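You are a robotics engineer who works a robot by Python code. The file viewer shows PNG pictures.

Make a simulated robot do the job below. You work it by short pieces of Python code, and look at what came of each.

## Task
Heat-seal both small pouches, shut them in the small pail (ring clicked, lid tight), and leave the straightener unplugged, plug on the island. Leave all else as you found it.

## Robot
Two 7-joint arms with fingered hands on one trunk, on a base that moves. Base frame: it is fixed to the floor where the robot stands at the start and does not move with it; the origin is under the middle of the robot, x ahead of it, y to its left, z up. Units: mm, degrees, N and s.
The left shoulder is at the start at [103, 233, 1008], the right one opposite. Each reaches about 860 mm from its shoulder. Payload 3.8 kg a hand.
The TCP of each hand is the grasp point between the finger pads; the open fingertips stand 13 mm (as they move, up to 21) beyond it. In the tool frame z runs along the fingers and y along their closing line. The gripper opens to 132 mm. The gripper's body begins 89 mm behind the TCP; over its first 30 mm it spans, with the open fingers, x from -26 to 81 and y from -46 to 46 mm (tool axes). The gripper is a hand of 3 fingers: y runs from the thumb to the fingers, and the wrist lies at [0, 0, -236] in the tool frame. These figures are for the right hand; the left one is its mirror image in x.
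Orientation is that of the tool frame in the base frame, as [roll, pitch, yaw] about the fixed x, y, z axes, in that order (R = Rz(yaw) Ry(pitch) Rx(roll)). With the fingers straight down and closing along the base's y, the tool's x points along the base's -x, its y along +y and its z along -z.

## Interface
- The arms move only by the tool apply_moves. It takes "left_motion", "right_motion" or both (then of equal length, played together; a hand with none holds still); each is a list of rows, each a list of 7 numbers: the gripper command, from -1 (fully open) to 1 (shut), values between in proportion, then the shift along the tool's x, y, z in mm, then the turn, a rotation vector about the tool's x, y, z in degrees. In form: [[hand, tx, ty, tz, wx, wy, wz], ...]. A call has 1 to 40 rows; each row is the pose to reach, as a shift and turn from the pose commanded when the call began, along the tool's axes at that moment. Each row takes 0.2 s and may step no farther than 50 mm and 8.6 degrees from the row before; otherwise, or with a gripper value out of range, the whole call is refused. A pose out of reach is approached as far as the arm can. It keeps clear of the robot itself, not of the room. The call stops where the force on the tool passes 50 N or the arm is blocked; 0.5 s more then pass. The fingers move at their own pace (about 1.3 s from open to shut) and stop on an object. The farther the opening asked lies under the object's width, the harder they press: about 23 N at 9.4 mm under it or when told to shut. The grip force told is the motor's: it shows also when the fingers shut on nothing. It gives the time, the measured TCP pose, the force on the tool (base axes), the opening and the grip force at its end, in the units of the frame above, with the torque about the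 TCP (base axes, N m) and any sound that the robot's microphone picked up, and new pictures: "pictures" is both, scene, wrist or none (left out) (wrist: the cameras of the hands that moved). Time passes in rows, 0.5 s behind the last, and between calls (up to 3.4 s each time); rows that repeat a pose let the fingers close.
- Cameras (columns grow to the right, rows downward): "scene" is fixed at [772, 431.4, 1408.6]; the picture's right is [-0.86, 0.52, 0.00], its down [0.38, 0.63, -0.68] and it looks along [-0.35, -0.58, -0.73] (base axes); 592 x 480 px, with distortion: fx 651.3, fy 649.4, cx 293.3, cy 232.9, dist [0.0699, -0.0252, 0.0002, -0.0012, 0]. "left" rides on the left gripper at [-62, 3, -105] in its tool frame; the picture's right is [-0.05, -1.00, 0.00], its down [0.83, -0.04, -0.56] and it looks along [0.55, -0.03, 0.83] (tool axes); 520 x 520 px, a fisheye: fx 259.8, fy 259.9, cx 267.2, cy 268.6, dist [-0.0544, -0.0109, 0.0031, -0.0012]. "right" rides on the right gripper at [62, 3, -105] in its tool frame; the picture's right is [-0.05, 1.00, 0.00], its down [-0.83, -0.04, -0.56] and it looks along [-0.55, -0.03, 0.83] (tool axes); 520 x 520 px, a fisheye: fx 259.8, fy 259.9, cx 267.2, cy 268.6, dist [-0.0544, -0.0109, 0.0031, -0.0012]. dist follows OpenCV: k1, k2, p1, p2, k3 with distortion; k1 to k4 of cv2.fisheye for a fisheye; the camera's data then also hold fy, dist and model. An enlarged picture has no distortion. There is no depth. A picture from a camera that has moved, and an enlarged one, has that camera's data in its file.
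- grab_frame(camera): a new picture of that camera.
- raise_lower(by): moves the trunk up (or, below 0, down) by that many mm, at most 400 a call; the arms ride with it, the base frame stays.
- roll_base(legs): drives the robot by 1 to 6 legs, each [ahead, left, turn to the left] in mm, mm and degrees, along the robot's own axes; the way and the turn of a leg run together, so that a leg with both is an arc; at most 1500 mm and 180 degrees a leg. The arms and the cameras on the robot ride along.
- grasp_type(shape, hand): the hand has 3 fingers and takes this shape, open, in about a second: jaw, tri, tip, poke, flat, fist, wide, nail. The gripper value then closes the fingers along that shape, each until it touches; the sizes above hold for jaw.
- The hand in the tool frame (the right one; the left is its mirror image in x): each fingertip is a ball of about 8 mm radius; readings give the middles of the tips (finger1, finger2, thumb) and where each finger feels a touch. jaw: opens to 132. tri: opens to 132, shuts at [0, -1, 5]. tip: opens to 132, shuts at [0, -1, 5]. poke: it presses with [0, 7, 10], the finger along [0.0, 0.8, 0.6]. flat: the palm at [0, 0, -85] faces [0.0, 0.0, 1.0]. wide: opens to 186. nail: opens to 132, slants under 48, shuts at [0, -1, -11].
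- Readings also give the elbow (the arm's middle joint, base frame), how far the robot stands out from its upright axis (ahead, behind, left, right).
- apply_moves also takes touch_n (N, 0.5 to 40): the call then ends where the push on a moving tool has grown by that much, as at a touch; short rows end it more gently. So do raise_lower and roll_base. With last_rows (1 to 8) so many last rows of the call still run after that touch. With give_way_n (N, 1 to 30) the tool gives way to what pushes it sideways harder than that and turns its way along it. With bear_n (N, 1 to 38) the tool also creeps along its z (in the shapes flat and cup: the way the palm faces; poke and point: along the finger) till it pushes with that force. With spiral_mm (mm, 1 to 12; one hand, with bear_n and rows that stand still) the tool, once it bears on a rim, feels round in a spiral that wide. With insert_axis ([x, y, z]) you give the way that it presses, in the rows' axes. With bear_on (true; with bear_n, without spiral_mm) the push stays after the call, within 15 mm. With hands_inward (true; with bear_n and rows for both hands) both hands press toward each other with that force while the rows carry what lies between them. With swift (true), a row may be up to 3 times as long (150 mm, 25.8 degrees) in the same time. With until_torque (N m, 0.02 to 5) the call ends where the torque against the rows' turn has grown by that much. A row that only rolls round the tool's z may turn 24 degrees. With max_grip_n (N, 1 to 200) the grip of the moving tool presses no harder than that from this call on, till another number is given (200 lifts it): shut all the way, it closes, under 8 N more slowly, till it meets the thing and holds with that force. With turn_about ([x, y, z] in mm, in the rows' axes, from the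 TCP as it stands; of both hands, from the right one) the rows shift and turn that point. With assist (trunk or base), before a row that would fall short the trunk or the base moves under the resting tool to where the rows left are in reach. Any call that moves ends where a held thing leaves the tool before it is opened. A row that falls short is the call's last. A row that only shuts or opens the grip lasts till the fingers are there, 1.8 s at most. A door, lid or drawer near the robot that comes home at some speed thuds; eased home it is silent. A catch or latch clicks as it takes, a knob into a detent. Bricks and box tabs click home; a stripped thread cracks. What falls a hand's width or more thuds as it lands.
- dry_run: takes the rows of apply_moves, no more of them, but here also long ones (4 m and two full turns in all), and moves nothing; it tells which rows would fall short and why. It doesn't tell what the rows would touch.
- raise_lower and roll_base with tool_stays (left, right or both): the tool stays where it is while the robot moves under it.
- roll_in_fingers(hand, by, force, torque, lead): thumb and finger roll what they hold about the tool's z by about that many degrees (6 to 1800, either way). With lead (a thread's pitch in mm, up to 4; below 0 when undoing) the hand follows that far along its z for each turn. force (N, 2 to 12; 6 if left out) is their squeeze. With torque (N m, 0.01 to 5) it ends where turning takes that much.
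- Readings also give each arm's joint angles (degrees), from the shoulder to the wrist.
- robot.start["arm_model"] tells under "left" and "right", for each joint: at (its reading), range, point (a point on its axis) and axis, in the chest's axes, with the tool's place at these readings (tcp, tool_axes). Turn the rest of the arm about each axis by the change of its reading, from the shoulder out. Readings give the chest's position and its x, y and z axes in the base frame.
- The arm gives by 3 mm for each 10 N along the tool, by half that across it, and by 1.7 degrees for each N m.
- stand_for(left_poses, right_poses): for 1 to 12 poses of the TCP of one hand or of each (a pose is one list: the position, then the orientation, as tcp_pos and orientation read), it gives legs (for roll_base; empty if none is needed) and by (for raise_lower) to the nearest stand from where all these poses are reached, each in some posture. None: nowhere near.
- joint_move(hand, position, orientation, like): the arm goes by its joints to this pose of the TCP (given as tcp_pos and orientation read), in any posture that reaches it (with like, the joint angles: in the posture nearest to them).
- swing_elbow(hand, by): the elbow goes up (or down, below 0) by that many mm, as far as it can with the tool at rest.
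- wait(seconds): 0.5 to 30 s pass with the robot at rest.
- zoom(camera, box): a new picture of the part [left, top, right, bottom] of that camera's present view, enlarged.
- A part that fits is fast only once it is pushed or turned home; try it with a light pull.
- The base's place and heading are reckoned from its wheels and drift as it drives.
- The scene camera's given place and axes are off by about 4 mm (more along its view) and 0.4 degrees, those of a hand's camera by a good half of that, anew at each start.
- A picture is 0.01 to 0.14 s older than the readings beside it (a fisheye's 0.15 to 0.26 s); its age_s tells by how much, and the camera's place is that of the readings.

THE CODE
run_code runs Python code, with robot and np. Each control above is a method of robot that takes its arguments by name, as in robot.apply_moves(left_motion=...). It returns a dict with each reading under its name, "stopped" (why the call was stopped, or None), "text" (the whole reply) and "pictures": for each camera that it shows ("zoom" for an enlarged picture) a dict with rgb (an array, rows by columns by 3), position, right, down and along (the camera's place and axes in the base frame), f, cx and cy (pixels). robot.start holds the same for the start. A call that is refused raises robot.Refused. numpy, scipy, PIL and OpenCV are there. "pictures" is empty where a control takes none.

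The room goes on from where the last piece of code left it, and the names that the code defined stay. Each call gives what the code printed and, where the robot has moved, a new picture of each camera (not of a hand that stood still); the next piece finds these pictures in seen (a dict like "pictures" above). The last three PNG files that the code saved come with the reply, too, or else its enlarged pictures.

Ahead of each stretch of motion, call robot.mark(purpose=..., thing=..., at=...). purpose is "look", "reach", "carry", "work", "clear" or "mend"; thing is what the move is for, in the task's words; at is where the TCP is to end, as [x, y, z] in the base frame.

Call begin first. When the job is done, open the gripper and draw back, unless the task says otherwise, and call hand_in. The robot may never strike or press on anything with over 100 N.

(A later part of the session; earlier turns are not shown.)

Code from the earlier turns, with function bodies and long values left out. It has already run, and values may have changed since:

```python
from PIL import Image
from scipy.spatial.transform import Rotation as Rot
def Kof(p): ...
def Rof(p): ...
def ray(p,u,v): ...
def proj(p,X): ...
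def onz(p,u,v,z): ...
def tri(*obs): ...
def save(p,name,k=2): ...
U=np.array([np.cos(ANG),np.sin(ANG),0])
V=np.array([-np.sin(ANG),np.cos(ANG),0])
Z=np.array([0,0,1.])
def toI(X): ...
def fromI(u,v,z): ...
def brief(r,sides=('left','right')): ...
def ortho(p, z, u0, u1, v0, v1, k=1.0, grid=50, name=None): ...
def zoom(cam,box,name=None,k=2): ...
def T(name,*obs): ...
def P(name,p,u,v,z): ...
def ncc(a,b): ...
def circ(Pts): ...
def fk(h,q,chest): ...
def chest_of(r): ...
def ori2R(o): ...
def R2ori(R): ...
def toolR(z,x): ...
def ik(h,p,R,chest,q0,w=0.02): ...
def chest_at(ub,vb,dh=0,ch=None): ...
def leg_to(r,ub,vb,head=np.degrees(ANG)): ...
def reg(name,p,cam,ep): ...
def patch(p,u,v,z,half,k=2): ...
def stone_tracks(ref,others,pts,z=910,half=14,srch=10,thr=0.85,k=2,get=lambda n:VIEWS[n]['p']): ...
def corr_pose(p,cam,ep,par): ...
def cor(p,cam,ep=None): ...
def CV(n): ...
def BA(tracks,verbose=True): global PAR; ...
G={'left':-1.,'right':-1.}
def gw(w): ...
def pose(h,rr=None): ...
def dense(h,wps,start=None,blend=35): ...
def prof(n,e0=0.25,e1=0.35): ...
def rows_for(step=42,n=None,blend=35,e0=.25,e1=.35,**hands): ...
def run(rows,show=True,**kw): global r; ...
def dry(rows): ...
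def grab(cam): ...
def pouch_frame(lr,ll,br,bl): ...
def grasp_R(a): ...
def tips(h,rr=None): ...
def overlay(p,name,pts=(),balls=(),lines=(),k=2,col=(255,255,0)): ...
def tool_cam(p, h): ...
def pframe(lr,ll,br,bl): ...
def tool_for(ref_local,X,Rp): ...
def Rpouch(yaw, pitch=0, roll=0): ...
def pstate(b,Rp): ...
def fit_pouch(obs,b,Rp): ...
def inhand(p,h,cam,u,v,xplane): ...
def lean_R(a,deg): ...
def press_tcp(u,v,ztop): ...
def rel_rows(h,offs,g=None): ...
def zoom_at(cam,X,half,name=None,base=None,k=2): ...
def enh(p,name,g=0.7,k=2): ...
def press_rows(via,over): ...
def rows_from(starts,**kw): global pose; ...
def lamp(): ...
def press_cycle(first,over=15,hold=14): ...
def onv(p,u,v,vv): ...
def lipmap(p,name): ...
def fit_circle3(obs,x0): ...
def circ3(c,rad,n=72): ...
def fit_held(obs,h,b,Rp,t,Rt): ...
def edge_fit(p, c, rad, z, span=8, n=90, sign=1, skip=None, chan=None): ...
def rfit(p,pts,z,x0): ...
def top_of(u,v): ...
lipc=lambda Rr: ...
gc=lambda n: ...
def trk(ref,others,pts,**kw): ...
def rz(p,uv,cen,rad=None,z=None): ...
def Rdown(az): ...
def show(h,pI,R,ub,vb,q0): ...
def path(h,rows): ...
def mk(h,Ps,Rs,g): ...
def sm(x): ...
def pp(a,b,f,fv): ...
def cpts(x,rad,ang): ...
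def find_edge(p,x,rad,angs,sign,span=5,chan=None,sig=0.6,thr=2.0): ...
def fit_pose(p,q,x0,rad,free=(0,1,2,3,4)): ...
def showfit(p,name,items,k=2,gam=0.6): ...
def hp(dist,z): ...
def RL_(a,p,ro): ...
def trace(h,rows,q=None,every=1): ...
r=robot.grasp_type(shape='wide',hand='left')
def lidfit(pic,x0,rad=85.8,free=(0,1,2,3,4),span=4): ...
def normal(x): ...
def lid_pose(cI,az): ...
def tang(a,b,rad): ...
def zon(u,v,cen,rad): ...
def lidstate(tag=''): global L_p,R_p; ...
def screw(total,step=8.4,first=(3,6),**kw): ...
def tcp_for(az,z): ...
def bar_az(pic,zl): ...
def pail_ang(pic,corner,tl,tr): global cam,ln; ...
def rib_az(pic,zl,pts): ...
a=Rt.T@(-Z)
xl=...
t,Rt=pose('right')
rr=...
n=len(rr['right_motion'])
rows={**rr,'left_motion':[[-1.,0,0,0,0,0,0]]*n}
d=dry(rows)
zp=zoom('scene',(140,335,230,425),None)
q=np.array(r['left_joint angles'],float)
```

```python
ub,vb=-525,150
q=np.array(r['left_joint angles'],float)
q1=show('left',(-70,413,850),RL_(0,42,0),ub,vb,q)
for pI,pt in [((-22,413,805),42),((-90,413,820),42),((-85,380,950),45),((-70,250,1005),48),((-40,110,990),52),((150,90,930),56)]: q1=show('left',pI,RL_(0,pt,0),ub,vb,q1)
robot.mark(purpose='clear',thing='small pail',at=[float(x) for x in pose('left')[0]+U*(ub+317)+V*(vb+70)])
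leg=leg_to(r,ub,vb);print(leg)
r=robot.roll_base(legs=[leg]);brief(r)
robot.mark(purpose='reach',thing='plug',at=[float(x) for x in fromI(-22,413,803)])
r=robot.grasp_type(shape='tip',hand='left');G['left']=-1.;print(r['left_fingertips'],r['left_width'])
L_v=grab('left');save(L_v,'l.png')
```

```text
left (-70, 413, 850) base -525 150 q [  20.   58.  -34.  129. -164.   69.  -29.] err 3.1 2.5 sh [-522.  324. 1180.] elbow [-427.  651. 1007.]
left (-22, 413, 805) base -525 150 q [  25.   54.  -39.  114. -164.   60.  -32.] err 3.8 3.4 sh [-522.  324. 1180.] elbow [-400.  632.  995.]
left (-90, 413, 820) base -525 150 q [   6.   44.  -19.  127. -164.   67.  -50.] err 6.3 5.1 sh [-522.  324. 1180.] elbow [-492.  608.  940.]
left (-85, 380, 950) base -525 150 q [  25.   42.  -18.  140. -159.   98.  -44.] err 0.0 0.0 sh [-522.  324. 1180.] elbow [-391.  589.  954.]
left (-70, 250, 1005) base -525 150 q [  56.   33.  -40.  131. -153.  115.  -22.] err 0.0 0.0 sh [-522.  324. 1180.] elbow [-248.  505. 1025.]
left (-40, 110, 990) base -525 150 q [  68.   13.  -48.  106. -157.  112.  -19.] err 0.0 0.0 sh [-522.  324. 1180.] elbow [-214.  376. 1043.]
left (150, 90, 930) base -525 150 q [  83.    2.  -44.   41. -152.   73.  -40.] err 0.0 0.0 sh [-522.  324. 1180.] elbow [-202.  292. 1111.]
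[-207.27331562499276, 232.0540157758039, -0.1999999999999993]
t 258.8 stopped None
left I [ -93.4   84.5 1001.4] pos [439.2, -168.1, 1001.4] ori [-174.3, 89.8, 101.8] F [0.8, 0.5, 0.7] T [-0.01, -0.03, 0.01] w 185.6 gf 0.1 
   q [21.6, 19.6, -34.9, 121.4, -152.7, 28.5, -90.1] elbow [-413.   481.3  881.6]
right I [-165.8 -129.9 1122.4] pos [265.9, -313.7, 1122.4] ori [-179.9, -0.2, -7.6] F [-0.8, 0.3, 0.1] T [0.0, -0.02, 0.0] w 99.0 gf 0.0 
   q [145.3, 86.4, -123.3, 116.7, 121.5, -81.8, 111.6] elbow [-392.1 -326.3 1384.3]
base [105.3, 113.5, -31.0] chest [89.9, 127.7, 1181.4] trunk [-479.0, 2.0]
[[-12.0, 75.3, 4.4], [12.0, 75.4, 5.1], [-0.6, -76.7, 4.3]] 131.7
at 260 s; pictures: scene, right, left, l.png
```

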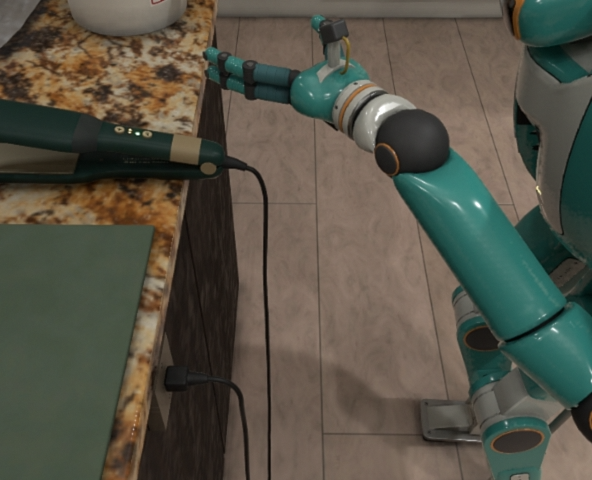

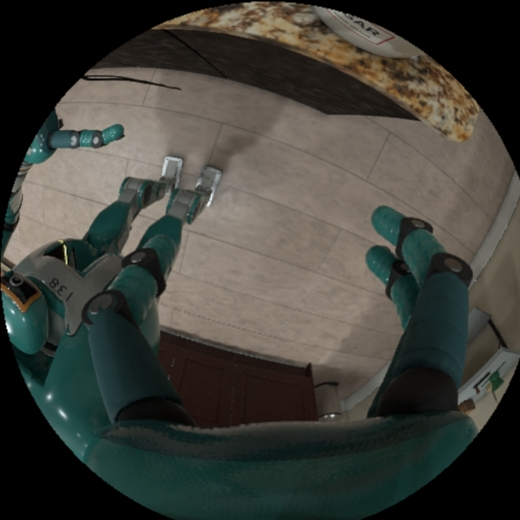

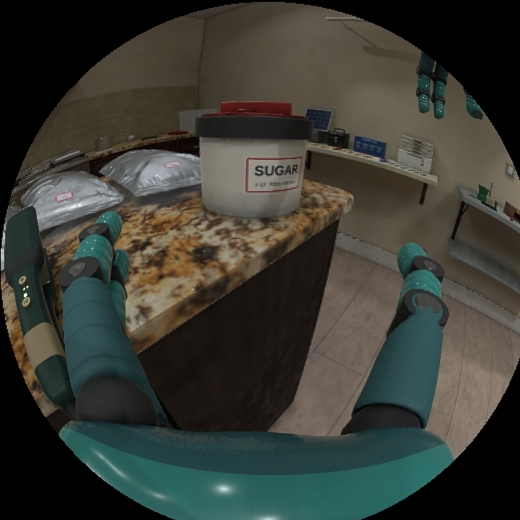

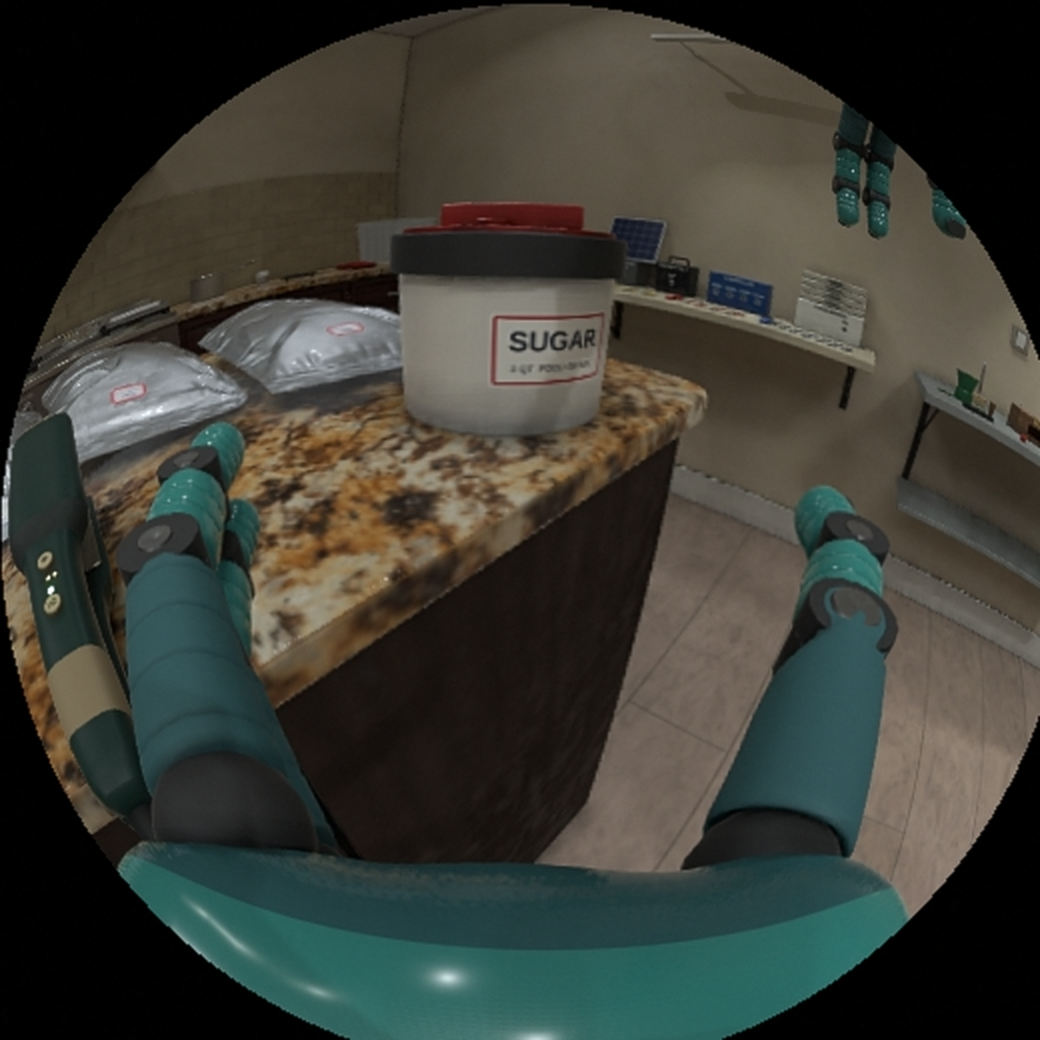

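```python
ch=chest_of(r)
def swivel_scan(h,p,R,seeds):
    out=[]
    for q0 in seeds:
        q,e,a=ik(h,p,R,ch,np.array(q0,float),w=0.01)
        if e<1 and a<1: out.append(q);print('  ',np.round(q),'elbow',np.round(toI(fk(h,q,ch)[2][3])))
    return out
seeds=[[a,b,c,110,-140,70,-30] for a,b,c in [(10,20,0),(25,45,-30),(40,60,-50),(60,65,-70),(80,65,-90),(100,60,-110)]]
for pI,pt in [((-22,413,805),42),((-22,413,805),47),((-90,413,830),42)]:
    print(pI,pt);swivel_scan('left',fromI(*pI),RL_(0,pt,0),seeds)
print(toI(fk('left',np.array(r['left_joint angles']),ch)[2][0]))
```

```text
(-22, 413, 805) 42
(-22, 413, 805) 47
   [  24.   47.  -32.  113. -164.   67.  -40.] elbow [-407.  611.  963.]
   [  25.   49.  -35.  114. -164.   66.  -36.] elbow [-400.  619.  974.]
   [  34.   58.  -49.  114. -162.   63.  -24.] elbow [-373.  640. 1022.]
   [  45.   63.  -64.  114. -162.   59.  -11.] elbow [-344.  648. 1069.]
   [  58.   66.  -81.  115. -164.   56.    1.] elbow [-316.  645. 1112.]
   [  62.   67.  -86.  115. -164.   56.    4.] elbow [-308.  642. 1124.]
(-90, 413, 830) 42
[-525.   328.  1178.7]
at 260 s; pictures: none, as the robot has not moved
```

```python
seeds=[[a,b,c,110,-140,40,-70] for a,b,c in [(0,0,20),(0,10,10),(10,20,0),(25,45,-30),(40,60,-50),(60,65,-70)]]
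for pI,pt in [((-22,413,803),10),((-22,413,803),20),((-22,413,803),28),((-90,413,820),20)]:
    print(pI,pt);swivel_scan('left',fromI(*pI),RL_(0,pt,0),seeds)
for pt in (12,20):
    wps=[(fromI(-140,150,1005),RL_(-38,3,0),gw(100)),(fromI(-150,330,950),RL_(-10,pt-2,0),gw(60)),(fromI(-135,413,865),RL_(0,pt,0),gw(52)),(fromI(-22,413,803),RL_(0,pt,0),gw(52))]
    rows=rows_for(step=42,left=wps,blend=45);dry(rows);trace('left',rows,every=2)
```

```text
(-22, 413, 803) 10
   [  -3.   -1.    3.  103. -164.   14. -107.] elbow [-553.  392.  856.]
   [  -3.   -1.    3.  103. -164.   14. -107.] elbow [-553.  392.  856.]
   [  -3.   -1.    3.  103. -164.   14. -107.] elbow [-553.  392.  856.]
   [  -3.   -1.    3.  103. -164.   14. -107.] elbow [-553.  392.  856.]
   [  -3.   -1.    3.  103. -164.   14. -107.] elbow [-553.  392.  856.]
   [  -3.   -1.    3.  103. -164.   14. -107.] elbow [-553.  392.  856.]
(-22, 413, 803) 20
   [   1.  -11.   11.  109. -164.   33. -116.] elbow [-534.  343.  859.]
   [   1.  -11.   11.  109. -164.   33. -116.] elbow [-534.  343.  859.]
   [   1.  -11.   11.  109. -164.   33. -116.] elbow [-534.  343.  859.]
   [   1.  -11.   11.  109. -164.   33. -116.] elbow [-534.  343.  859.]
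   [   1.  -11.   11.  109. -164.   33. -116.] elbow [-534.  343.  859.]
   [   1.  -11.   11.  109. -164.   33. -116.] elbow [-534.  343.  859.]
(-22, 413, 803) 28
(-90, 413, 820) 20
   [ -12.   -9.    5.  122. -164.   34. -113.] elbow [-602.  349.  868.]
   [ -12.   -9.    5.  122. -164.   34. -113.] elbow [-602.  349.  868.]
   [ -12.   -9.    5.  122. -164.   34. -113.] elbow [-602.  349.  868.]
   [ -12.   -9.    5.  122. -164.   34. -113.] elbow [-602.  349.  868.]
   [ -12.   -9.    5.  122. -164.   34. -113.] elbow [-602.  349.  868.]
   [ -12.   -9.    5.  122. -164.   34. -113.] elbow [-602.  349.  868.]
17 rows: left hand would fall short: row 7, 8, 9, 10 (row 7: the arm would meet the robot's body; short by 20.0 mm and 3.0 degrees; another posture of the arm reaches the last pose; with assist the robot looks for a place from which the rows are in reach)
left fingertips at the last pose, as now bent (base frame): [[716.0, 136.0, 813.0], [712.0, 139.0, 790.0], [635.0, 9.0, 802.0]]
1 [-100.   95. 1002.] [  18.   18.  -33.  125. -156.   32.  -89.] 0.0 el [-435.  475.  876.] wr [-253.  276. 1005.] clear 249
3 [-127.  136. 1002.] [   5.   11.  -29.  135. -164.   39.  -94.] 0.0 el [-510.  445.  859.] wr [-304.  292. 1013.] clear 284
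5 [-143.  204.  989.] [ -10.    1.  -22.  142. -164.   42. -108.] 0.0 el [-599.  390.  864.] wr [-347.  320. 1009.] clear 326
7 [-147.  280.  965.] [ -22.  -14.  -12.  144. -155.   44. -128.] 0.3 el [-646.  308.  891.] wr [-370.  351.  998.] clear 371
9 [-146.  347.  930.] [ -24.  -15.   -4.  141. -154.   39. -127.] 0.0 el [-656.  309.  895.] wr [-376.  380.  973.] clear 418
11 [-132.  399.  877.] [ -22.  -12.    3.  132. -151.   30. -126.] 0.0 el [-650.  327.  887.] wr [-363.  406.  924.] clear 451
13 [-87. 413. 839.] [ -13.  -11.    7.  120. -151.   26. -126.] 0.0 el [-607.  339.  871.] wr [-318.  413.  888.] clear 445
15 [-45. 413. 816.] [  -6.  -10.    9.  111. -151.   23. -126.] 0.0 el [-568.  348.  862.] wr [-276.  413.  865.] clear 431
17 [-22. 413. 803.] [  -1.   -8.    9.  105. -151.   20. -127.] 0.0 el [-546.  354.  858.] wr [-253.  413.  852.] clear 424
17 rows: left hand would fall short: row 6, 7, 8, 9, 10, 11, 12, 13, 14, 15, 16, 17 (row 6: the arm would meet the robot's body; short by 35.0 mm and 6.0 degrees; another posture of the arm reaches the last pose; with assist the robot looks for a place from which the rows are in reach)
left fingertips at the last pose, as now bent (base frame): [[717.0, 136.0, 812.0], [710.0, 140.0, 789.0], [635.0, 9.0, 801.0]]
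1 [-100.   95. 1002.] [  18.   18.  -33.  125. -156.   32.  -89.] 0.0 el [-435.  475.  876.] wr [-253.  276. 1005.] clear 249
3 [-127.  136. 1002.] [   5.   11.  -29.  135. -164.   40.  -94.] 0.0 el [-510.  445.  859.] wr [-304.  292. 1013.] clear 284
5 [-143.  204.  989.] [ -10.   -2.  -21.  143. -164.   48. -109.] 0.0 el [-596.  374.  864.] wr [-346.  320. 1019.] clear 326
7 [-147.  280.  965.] [ -21.  -23.   -9.  144. -156.   53. -134.] 9.9 el [-628.  264.  901.] wr [-365.  350. 1022.] clear 371
9 [-146.  347.  930.] [ -20.  -23.   -1.  144. -160.   52. -129.] 5.4 el [-627.  268.  899.] wr [-368.  379. 1004.] clear 418
11 [-132.  399.  877.] [ -18.  -21.    8.  136. -158.   47. -127.] 0.0 el [-620.  284.  890.] wr [-354.  405.  956.] clear 451
13 [-87. 413. 839.] [  -9.  -19.   13.  125. -158.   41. -127.] 0.0 el [-582.  299.  876.] wr [-309.  413.  919.] clear 445
15 [-45. 413. 816.] [  -2.  -17.   15.  115. -159.   38. -126.] 0.0 el [-546.  309.  868.] wr [-267.  413.  896.] clear 431
17 [-22. 413. 803.] [   2.  -16.   17.  109. -160.   35. -126.] 0.0 el [-526.  316.  865.] wr [-244.  413.  884.] clear 424
at 260 s; pictures: scene
```

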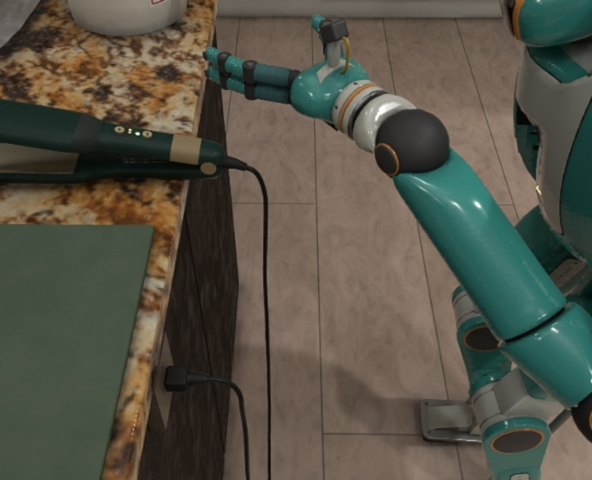

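```python
x,y,hd=r['robot x, y, heading'];ub0,vb0=toI([x,y,0])[:2];print(ub0,vb0)
def seq_rows(h,seq,sh):
    t,Rt=pose(h);return {h+'_motion':[[0.]+[float(x) for x in Rt.T@(fromI(*p)+sh-t)]+[float(x) for x in np.degrees(Rot.from_matrix(Rt.T@R).as_rotvec())] for p,R in seq]}
t,Rt=pose('left');tI=toI(t)
seq=[(tI,Rt),((-135,160,1010),RL_(-42,6,0)),((-140,300,975),RL_(-22,14,0)),((-135,405,880),RL_(-3,18,0)),((-90,413,828),RL_(0,18,0)),((-22,413,803),RL_(0,18,0)),((-70,413,803),RL_(0,18,0)),((-90,405,900),RL_(-4,25,0)),((-75,330,1000),RL_(-12,36,0)),((-55,200,1015),RL_(-15,42,0)),((-10,90,990),RL_(-12,46,0)),((150,75,960),RL_(-8,48,0)),((165,75,930),RL_(-8,48,0))]
for dv_,du_ in ((-120,0),(-170,0),(-220,0)):
    sh=-(V*dv_+U*du_);rows=seq_rows('left',seq,sh);print('vb',vb0+dv_,robot.dry_run(**rows)['text'].splitlines()[0])
    q=np.array(r['left_joint angles'],float);c2=(ch[0]-sh,ch[1])
    for p,R in seq:
        q,e,a=ik('left',fromI(*p),R,c2,q);print('   ',np.round(p),np.round(q),round(e,1),np.round(toI(fk('left',q,c2)[2][3])))
```

```text
-529.1210304300395 151.1648470870696
vb 31.164847087069603 every row is in reach
    [ -92.   83. 1001.] [  19.   47.  -32.  126. -137.   13.  -86.] 0.0 [-429.  494.  957.]
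    [-135  160 1010] [   1.   48.  -15.  141. -144.   26.  -80.] 0.0 [-523.  511.  955.]
    [-140  300  975] [ -18.   46.    5.  142. -147.   30.  -76.] 0.0 [-618.  509.  973.]
    [-135  405  880] [ -22.   32.    7.  129. -158.   27.  -78.] 0.0 [-657.  445.  934.]
    [-90 413 828] [ -14.   26.    4.  116. -163.   23.  -80.] 0.0 [-614.  420.  902.]
    [-22 413 803] [  -2.   26.    2.  103. -163.   21.  -81.] 0.0 [-546.  417.  888.]
    [-70 413 803] [ -10.   25.    2.  110. -163.   20.  -81.] 0.0 [-593.  416.  894.]
    [-90 405 900] [ -11.   37.    8.  129. -153.   44.  -75.] 0.0 [-589.  476.  932.]
    [ -75  330 1000] [  12.   51.    5.  138. -139.   77.  -63.] 0.0 [-462.  525.  979.]
    [ -55  200 1015] [  38.   38.  -16.  136. -148.   99.  -53.] 0.0 [-328.  444.  975.]
    [-10  90 990] [  51.   23.  -31.  118. -161.  102.  -47.] 0.0 [-266.  344.  981.]
    [150  75 960] [  66.   16.  -30.   74. -160.   79.  -55.] 0.0 [-218.  285. 1038.]
    [165  75 930] [  66.   14.  -31.   67. -160.   73.  -56.] 0.0 [-220.  277. 1035.]
vb -18.835152912930397 every row is in reach
    [ -92.   83. 1001.] [  20.   61.  -34.  126. -138.    1.  -77.] 0.0 [-435.  493. 1015.]
    [-135  160 1010] [  -4.   63.  -11.  139. -141.   12.  -74.] 0.0 [-537.  512. 1025.]
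    [-140  300  975] [ -25.   59.   10.  137. -142.   17.  -71.] 0.0 [-629.  501. 1039.]
    [-135  405  880] [ -24.   42.   10.  124. -153.   19.  -73.] 0.0 [-657.  440.  972.]
    [-90 413 828] [ -15.   36.    5.  111. -157.   17.  -76.] 0.0 [-612.  417.  931.]
    [-22 413 803] [  -2.   35.    0.   98. -157.   16.  -77.] 0.0 [-543.  414.  915.]
    [-70 413 803] [ -10.   35.    2.  105. -158.   14.  -77.] 0.0 [-590.  412.  921.]
    [-90 405 900] [ -14.   49.   10.  123. -147.   34.  -71.] 0.0 [-597.  473.  981.]
    [ -75  330 1000] [   3.   67.    9.  133. -130.   60.  -61.] 0.0 [-503.  525. 1053.]
    [ -55  200 1015] [  34.   54.  -14.  136. -137.   86.  -50.] 0.0 [-362.  465. 1023.]
    [-10  90 990] [  51.   35.  -32.  122. -151.   96.  -43.] 0.0 [-273.  360. 1007.]
    [150  75 960] [  65.   25.  -34.   79. -152.   77.  -53.] 0.0 [-220.  286. 1047.]
    [165  75 930] [  64.   23.  -35.   72. -153.   71.  -55.] 0.0 [-222.  277. 1041.]
vb -68.8351529129304 every row is in reach
    [ -92.   83. 1001.] [  18.   71.  -36.  123. -143.  -10.  -67.] 0.0 [-448.  472. 1066.]
    [-135  160 1010] [ -11.   75.   -7.  134. -141.   -3.  -67.] 0.0 [-548.  488. 1093.]
    [-140  300  975] [ -33.   70.   14.  130. -141.    3.  -65.] 0.0 [-629.  476. 1104.]
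    [-135  405  880] [ -27.   52.   11.  117. -149.   10.  -69.] 0.0 [-652.  428. 1015.]
    [-90 413 828] [ -15.   46.    4.  105. -152.   10.  -72.] 0.0 [-607.  408.  967.]
    [-22 413 803] [  -2.   45.   -3.   92. -152.    8.  -73.] 0.0 [-537.  405.  949.]
    [-70 413 803] [ -11.   45.    1.   98. -153.    7.  -73.] 0.0 [-583.  403.  955.]
    [-90 405 900] [ -19.   61.    9.  116. -141.   22.  -66.] 0.0 [-598.  460. 1038.]
    [ -75  330 1000] [ -11.   82.   14.  127. -122.   41.  -60.] 0.0 [-532.  498. 1139.]
    [ -55  200 1015] [  28.   69.  -12.  134. -129.   72.  -49.] 0.0 [-406.  464. 1079.]
    [-10  90 990] [  49.   47.  -32.  124. -144.   89.  -41.] 0.0 [-294.  366. 1035.]
    [150  75 960] [  64.   34.  -37.   82. -145.   74.  -54.] 0.0 [-229.  281. 1058.]
    [165  75 930] [  63.   32.  -38.   76. -146.   68.  -55.] 0.0 [-229.  271. 1050.]
at 260 s; pictures: scene
```

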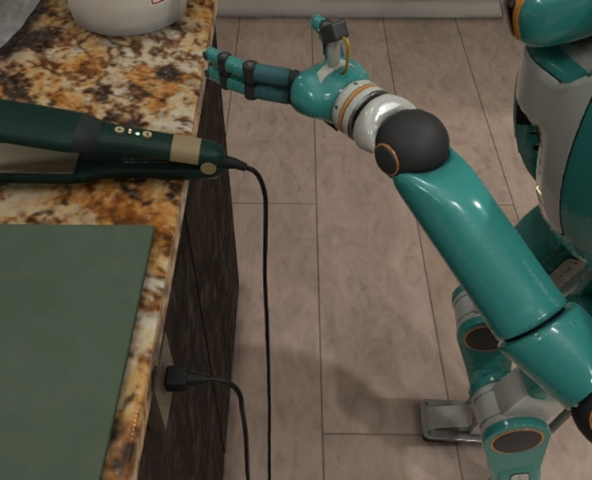

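```python
for pt in (10,14,17):
    seq=[(tI,Rt),((-100,150,1010),RL_(-45,3,0)),((-95,270,1000),RL_(-32,6,0)),((-110,360,920),RL_(-14,pt-2,0)),((-115,408,850),RL_(-2,pt,0)),((-85,413,822),RL_(0,pt,0)),((-22,413,803),RL_(0,pt,0)),((-62,413,803),RL_(0,pt,0)),((-80,400,880),RL_(-8,pt+4,0)),((-65,330,990),RL_(-22,25,0)),((-50,200,1010),RL_(-25,36,0)),((-10,100,990),RL_(-22,44,0)),((140,80,960),RL_(-14,48,0)),((150,80,930),RL_(-14,48,0))]
    rows=seq_rows('left',seq,0*V);print('pitch',pt,robot.dry_run(**rows)['text'].splitlines()[0])
    q=np.array(r['left_joint angles'],float)
    for p,R in seq:
        q,e,a=ik('left',fromI(*p),R,ch,q)
        if pt==14: print('   ',np.round(p),np.round(q),round(e,1),np.round(toI(fk('left',q,ch)[2][3])))
```

```text
pitch 10 every row is in reach
pitch 14 every row is in reach
    [ -92.   83. 1001.] [  22.   20.  -35.  121. -153.   29.  -90.] 0.0 [-413.  480.  884.]
    [-100  150 1010] [  14.   22.  -28.  132. -157.   37.  -87.] 0.0 [-455.  500.  879.]
    [ -95  270 1000] [   3.   28.  -14.  138. -157.   38.  -84.] 0.0 [-517.  540.  888.]
    [-110  360  920] [ -13.   13.   -6.  136. -164.   36.  -93.] 0.0 [-613.  468.  875.]
    [-115  408  850] [ -18.   -1.   -1.  127. -164.   27. -106.] 0.0 [-640.  389.  876.]
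    [-85 413 822] [ -13.   -4.    2.  118. -164.   23. -108.] 0.0 [-611.  377.  867.]
    [-22 413 803] [  -2.   -4.    5.  106. -164.   22. -109.] 0.0 [-548.  378.  856.]
    [-62 413 803] [  -9.   -4.    3.  112. -163.   21. -110.] 0.0 [-588.  378.  862.]
    [-80 400 880] [  -8.    2.    3.  129. -160.   43. -106.] 0.0 [-586.  410.  861.]
    [-65 330 990] [  14.    9.    3.  139. -156.   80.  -96.] 0.0 [-457.  442.  864.]
    [ -50  200 1010] [  39.   17.  -23.  131. -164.   95.  -66.] 0.0 [-322.  454.  926.]
    [-10 100 990] [  56.   12.  -37.  108. -164.   95.  -51.] 0.0 [-253.  395.  985.]
    [140  80 960] [  73.    4.  -33.   61. -162.   74.  -55.] 0.0 [-215.  327. 1061.]
    [150  80 930] [  73.    3.  -34.   55. -163.   68.  -55.] 0.0 [-218.  321. 1057.]
pitch 17 left hand would fall short: row 6, 7, 8 (row 6: the arm would meet the robot's body; short by 31.0 mm and 2.0 degrees; another posture of the arm reaches the last pose; with assist the robot looks for a place from which the rows are in reach)
at 260 s; pictures: scene
```

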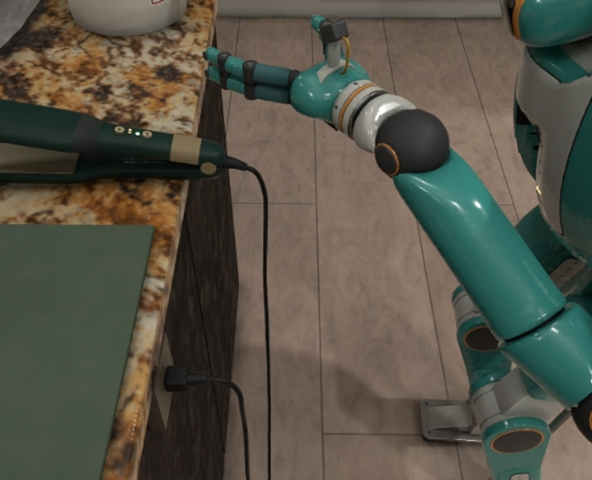

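```python
wps=[(fromI(-100,150,1008),RL_(-45,3,0),gw(105)),(fromI(-97,275,998),RL_(-31,5,0),gw(70)),(fromI(-110,365,915),RL_(-13,8,0),gw(56)),(fromI(-112,409,848),RL_(-2,10,0),gw(54)),(fromI(-92,413,826),RL_(0,10,0),gw(54))]
rows=rows_for(step=42,left=wps,blend=35)
d=dry(rows)
if 'every row' in d:
    run(rows,pictures='none');print(r['left_fingertips'])
    L_w=grab('left');S_w=grab('scene');save(L_w,'l.png');save(S_w,'s.png')
```

```text
14 rows: every row is in reach
left fingertips at the last pose, as now bent (base frame): [[656.0, 173.0, 836.0], [652.0, 175.0, 813.0], [575.0, 46.0, 825.0]]
t 263.7 stopped None
left I [-91.3 413.  824.8] pos [611.6, 111.5, 824.8] ori [-179.1, 80.4, 149.8] F [0.0, 0.1, -0.5] T [0.0, -0.01, 0.0] w 54.7 gf 0.0 
   q [-15.1, -4.1, 1.6, 116.5, -154.0, 16.1, -118.3] elbow [-621.8  372.7  870.4]
base [101.5, 115.2, -31.1] chest [89.9, 125.5, 1181.6] trunk [-479.0, 2.0]
[[-11.9, 34.8, 5.6], [11.9, 35.2, 4.8], [-1.1, -36.3, 3.6]]
at 264 s; pictures: scene, left, l.png, s.png
```

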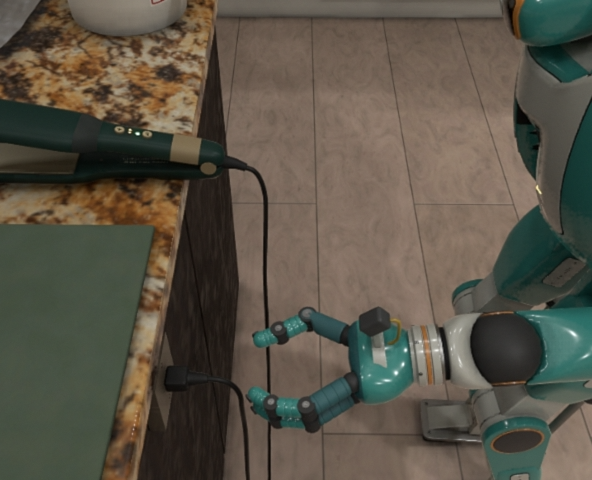

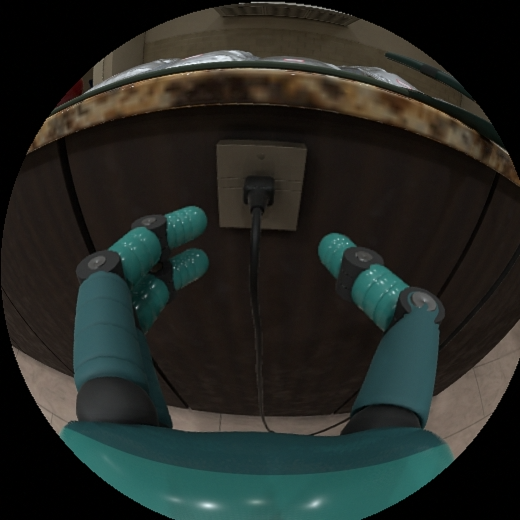

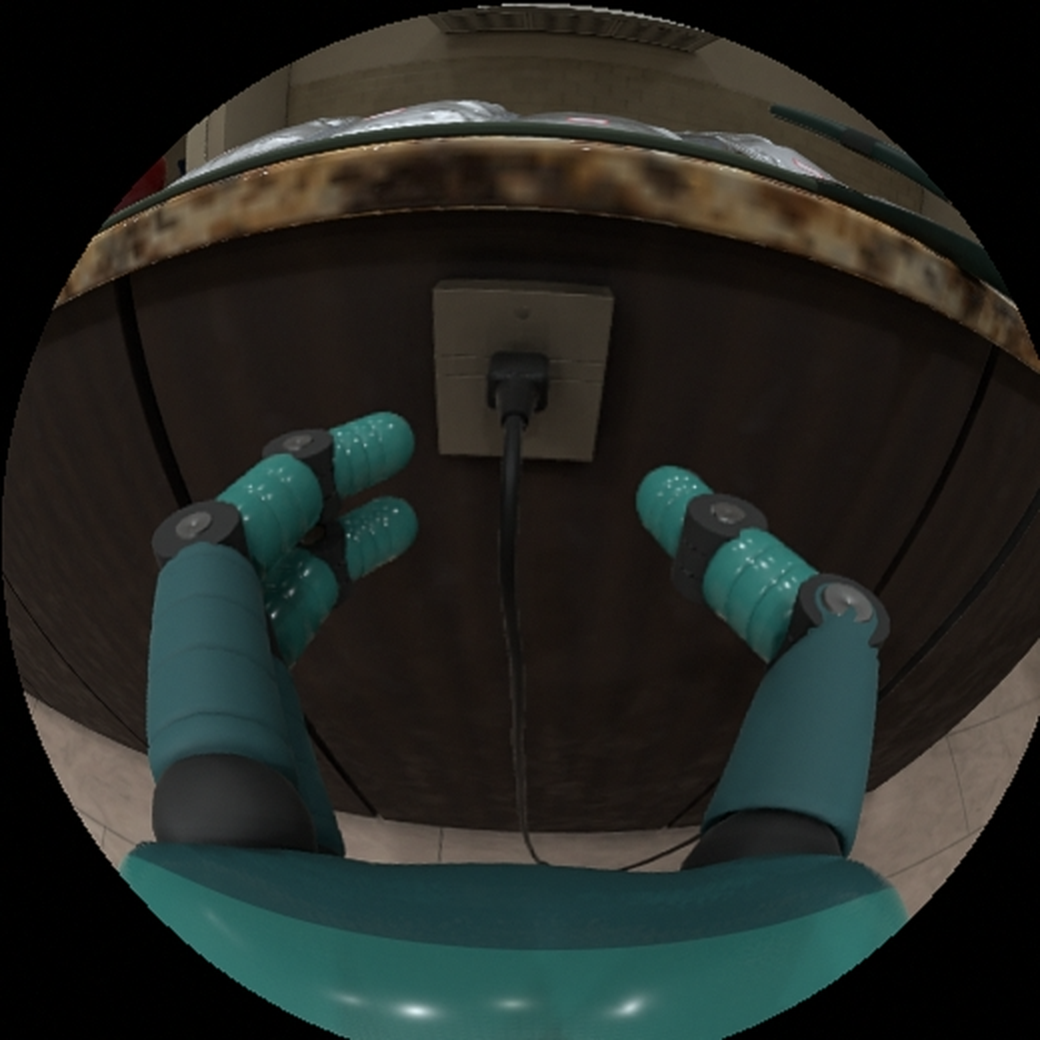

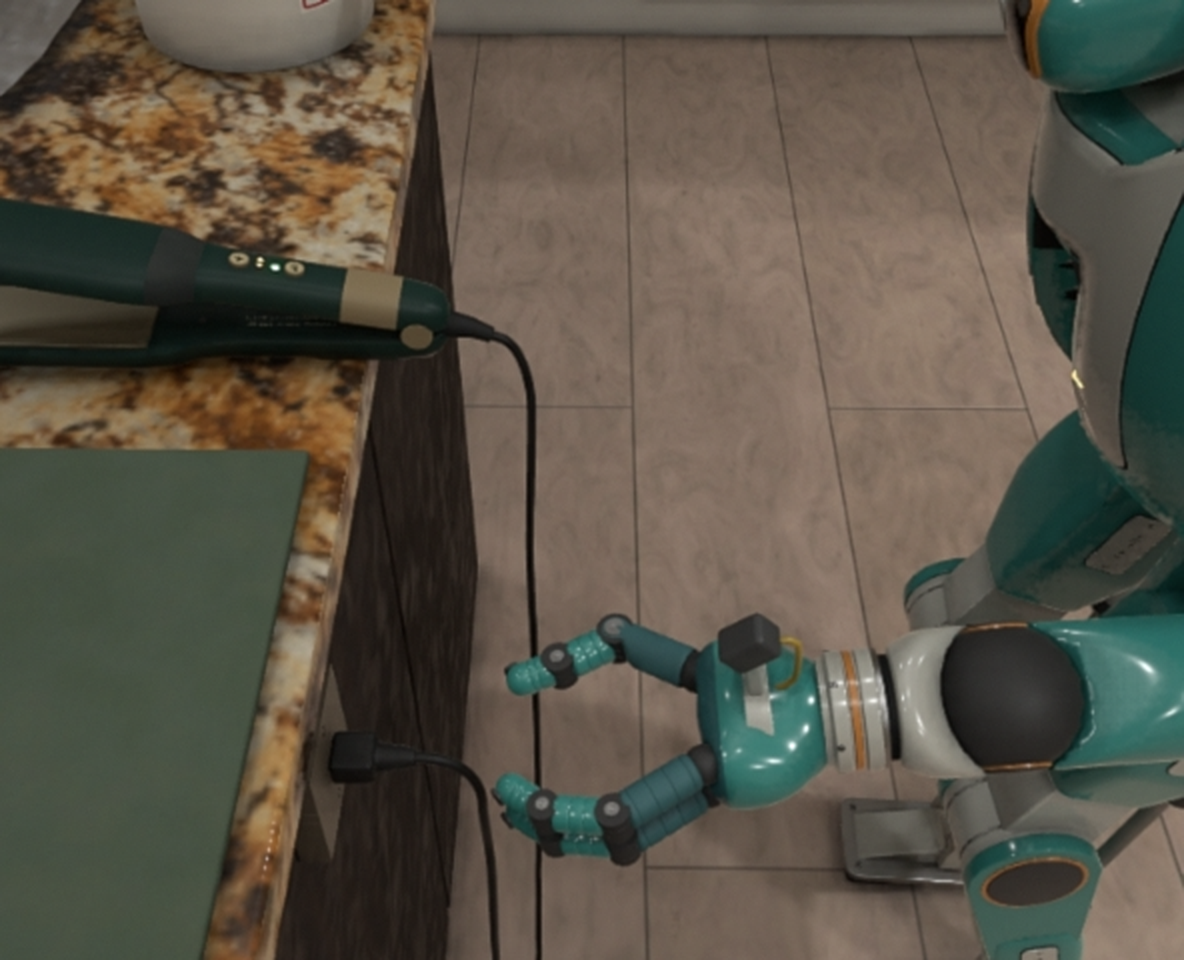

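```python
def bright(p,name,size,g=0.5): Image.fromarray(np.clip((p['rgb']/255.)**g*255,0,255).astype('uint8')).resize(size,Image.LANCZOS).save(name)
zL=zoom('left',(210,130,310,240),None);bright(zL,'z1.png',(1040,1040),0.45)
zS=zoom('scene',(150,315,300,437),None);H_,W_=zS['rgb'].shape[:2];print(H_,W_)
zs=cor(zS,'s');zb_=dict(zs);zb_['rgb']=np.clip((zS['rgb']/255.)**.55*255,0,255).astype('uint8')
overlay(zb_,'z2.png',balls=[(x,7) for x in tips('left')])
print(toI(tips('left')))
```

```text
483 592
[[-84.  447.9 835.5]
 [-88.7 448.2 812.2]
 [-87.5 376.7 825.4]]
at 264 s; pictures: z1.png, z2.png
```

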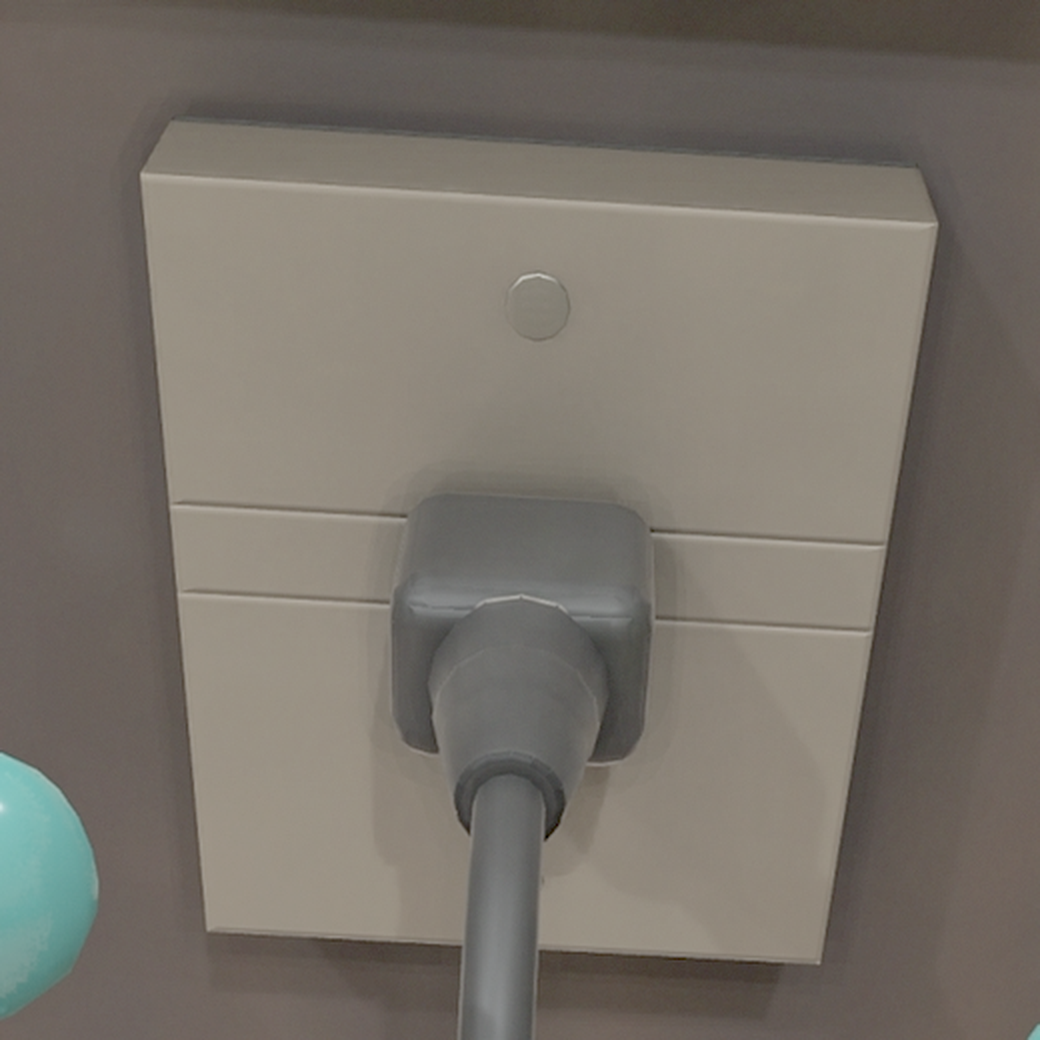

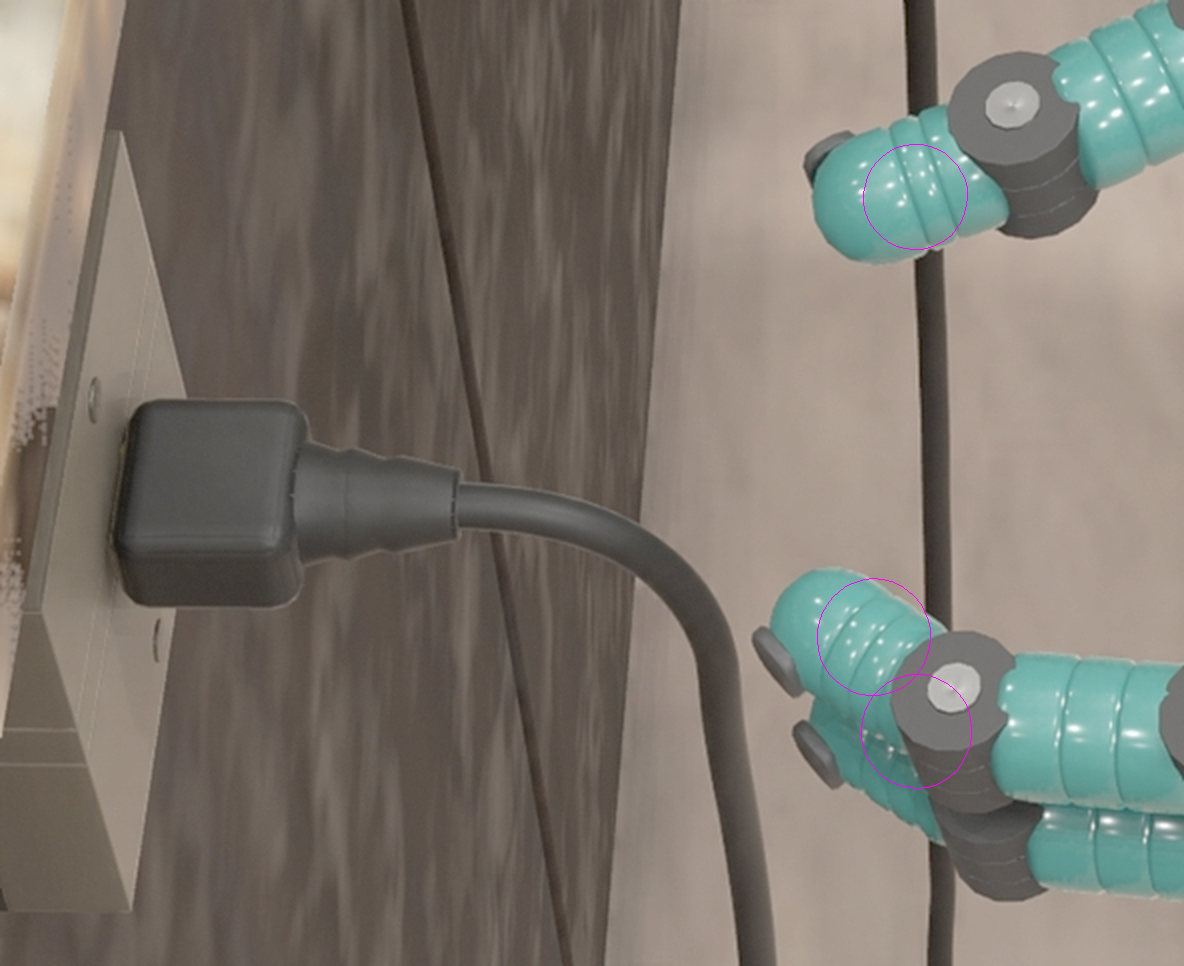

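```python
zl_=cor(zL,'l');S=lambda u,v:(zs,u+39.5,v+1.5)
T('screw',S(94,399),(zl_,538,307));A_=T('TL',S(40,612),(zl_,141,174));B_=T('TR',S(121,131),(zl_,938,223));C_=T('BL',S(131,911),(zl_,206,932));E_=T('relief end',S(458,505),(zl_,510,803))
up=np.mean([toI(x)[0] for x in (A_,B_,C_)]);print('plate u',up)
def onu(p,u,v,uu):
    o,d=ray(p,u/2,v/2);return toI(o+d*(uu-toI(o)[0])/(d@U))
zc_=toI(E_)[2]
for nm,px in (('front top edge',(118,500)),('rear top edge',(293,500))): print(nm,toI(onz(zs,(px[0]+39.5)/2,(px[1]+1.5)/2,zc_+9)))
for uu in (up-21,up-23):
    print([np.round(onu(zl_,u,v,uu),1) for u,v in [(391,640),(652,650),(520,590),(610,763)]])
print(onu(zl_,300,510,up),onu(zl_,300,597,up),onu(zl_,760,538,up),onu(zl_,760,625,up))
```

```text
screw [ 10.8 415.4 837.2] [0.3, 0.3]
TL [ 11.8 450.5 846. ] [0.3, 0.3]
TR [ 10.4 380.5 846.3] [0.1, 0.1]
BL [ 10.9 450.5 767.2] [0.3, 0.3]
relief end [-33.4 415.8 812. ] [0.0, 0.0]
plate u 11.06523745326747
front top edge [  9.4 420.1 821. ]
rear top edge [-13.2 420.2 821. ]
[array([ -9.9, 427.6, 814.3]), array([ -9.9, 403.8, 814.7]), array([ -9.9, 416. , 819.7]), array([ -9.9, 406.9, 803. ])]
[array([-11.9, 427.4, 815.3]), array([-11.9, 403.9, 815.7]), array([-11.9, 416. , 820.6]), array([-11.9, 407. , 804.1])]
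[ 11.1 438.  816.7] [ 11.1 438.4 807.8] [ 11.1 393.  816.5] [ 11.1 392.  807.5]
at 264 s; pictures: none, as the robot has not moved
```

```python
t,Rt=pose('left');RP=RL_(0,10,0)
rows=rows_for(step=26,left=[(fromI(-50,416.2,816),RP,gw(50)),(fromI(-7.8,416.2,813.0),RP,gw(46))],blend=15,e1=.55)
d=dry(rows)
if 'every row' in d:
    run(rows,pictures='none');print(r['left_fingertips'],toI(tips('left')))
    zL2=zoom('left',(175,170,355,300),None);c2=cor(zL2,'l');bright(zL2,'z1.png',(1040,1040),0.5)
    zS2=zoom('scene',(150,335,260,424),None);bright(zS2,'z2.png',(1184,966),0.55)
```

```text
5 rows: every row is in reach
left fingertips at the last pose, as now bent (base frame): [[708.0, 98.0, 824.0], [705.0, 100.0, 800.0], [668.0, 39.0, 812.0]]
t 265.4 stopped None
left I [ -8.5 416.2 814. ] pos [684.0, 71.2, 814.0] ori [-179.7, 79.8, 148.4] F [-0.4, -0.1, -0.4] T [-0.05, 0.02, -0.03] w 45.9 gf 0.2 
   q [0.1, -4.2, 7.3, 103.2, -154.2, 17.7, -119.3] elbow [-535.5  377.   857. ]
base [101.5, 115.2, -31.1] chest [89.8, 125.5, 1181.7] trunk [-479.0, 2.0]
[[-11.7, 31.1, 4.2], [11.9, 32.2, 5.8], [-0.1, -31.9, 4.1]] [[ -2.  447.2 824.7]
 [ -4.6 448.3 801.2]
 [ -4.8 384.2 813.4]]
at 265 s; pictures: scene, left, z1.png, z2.png
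```

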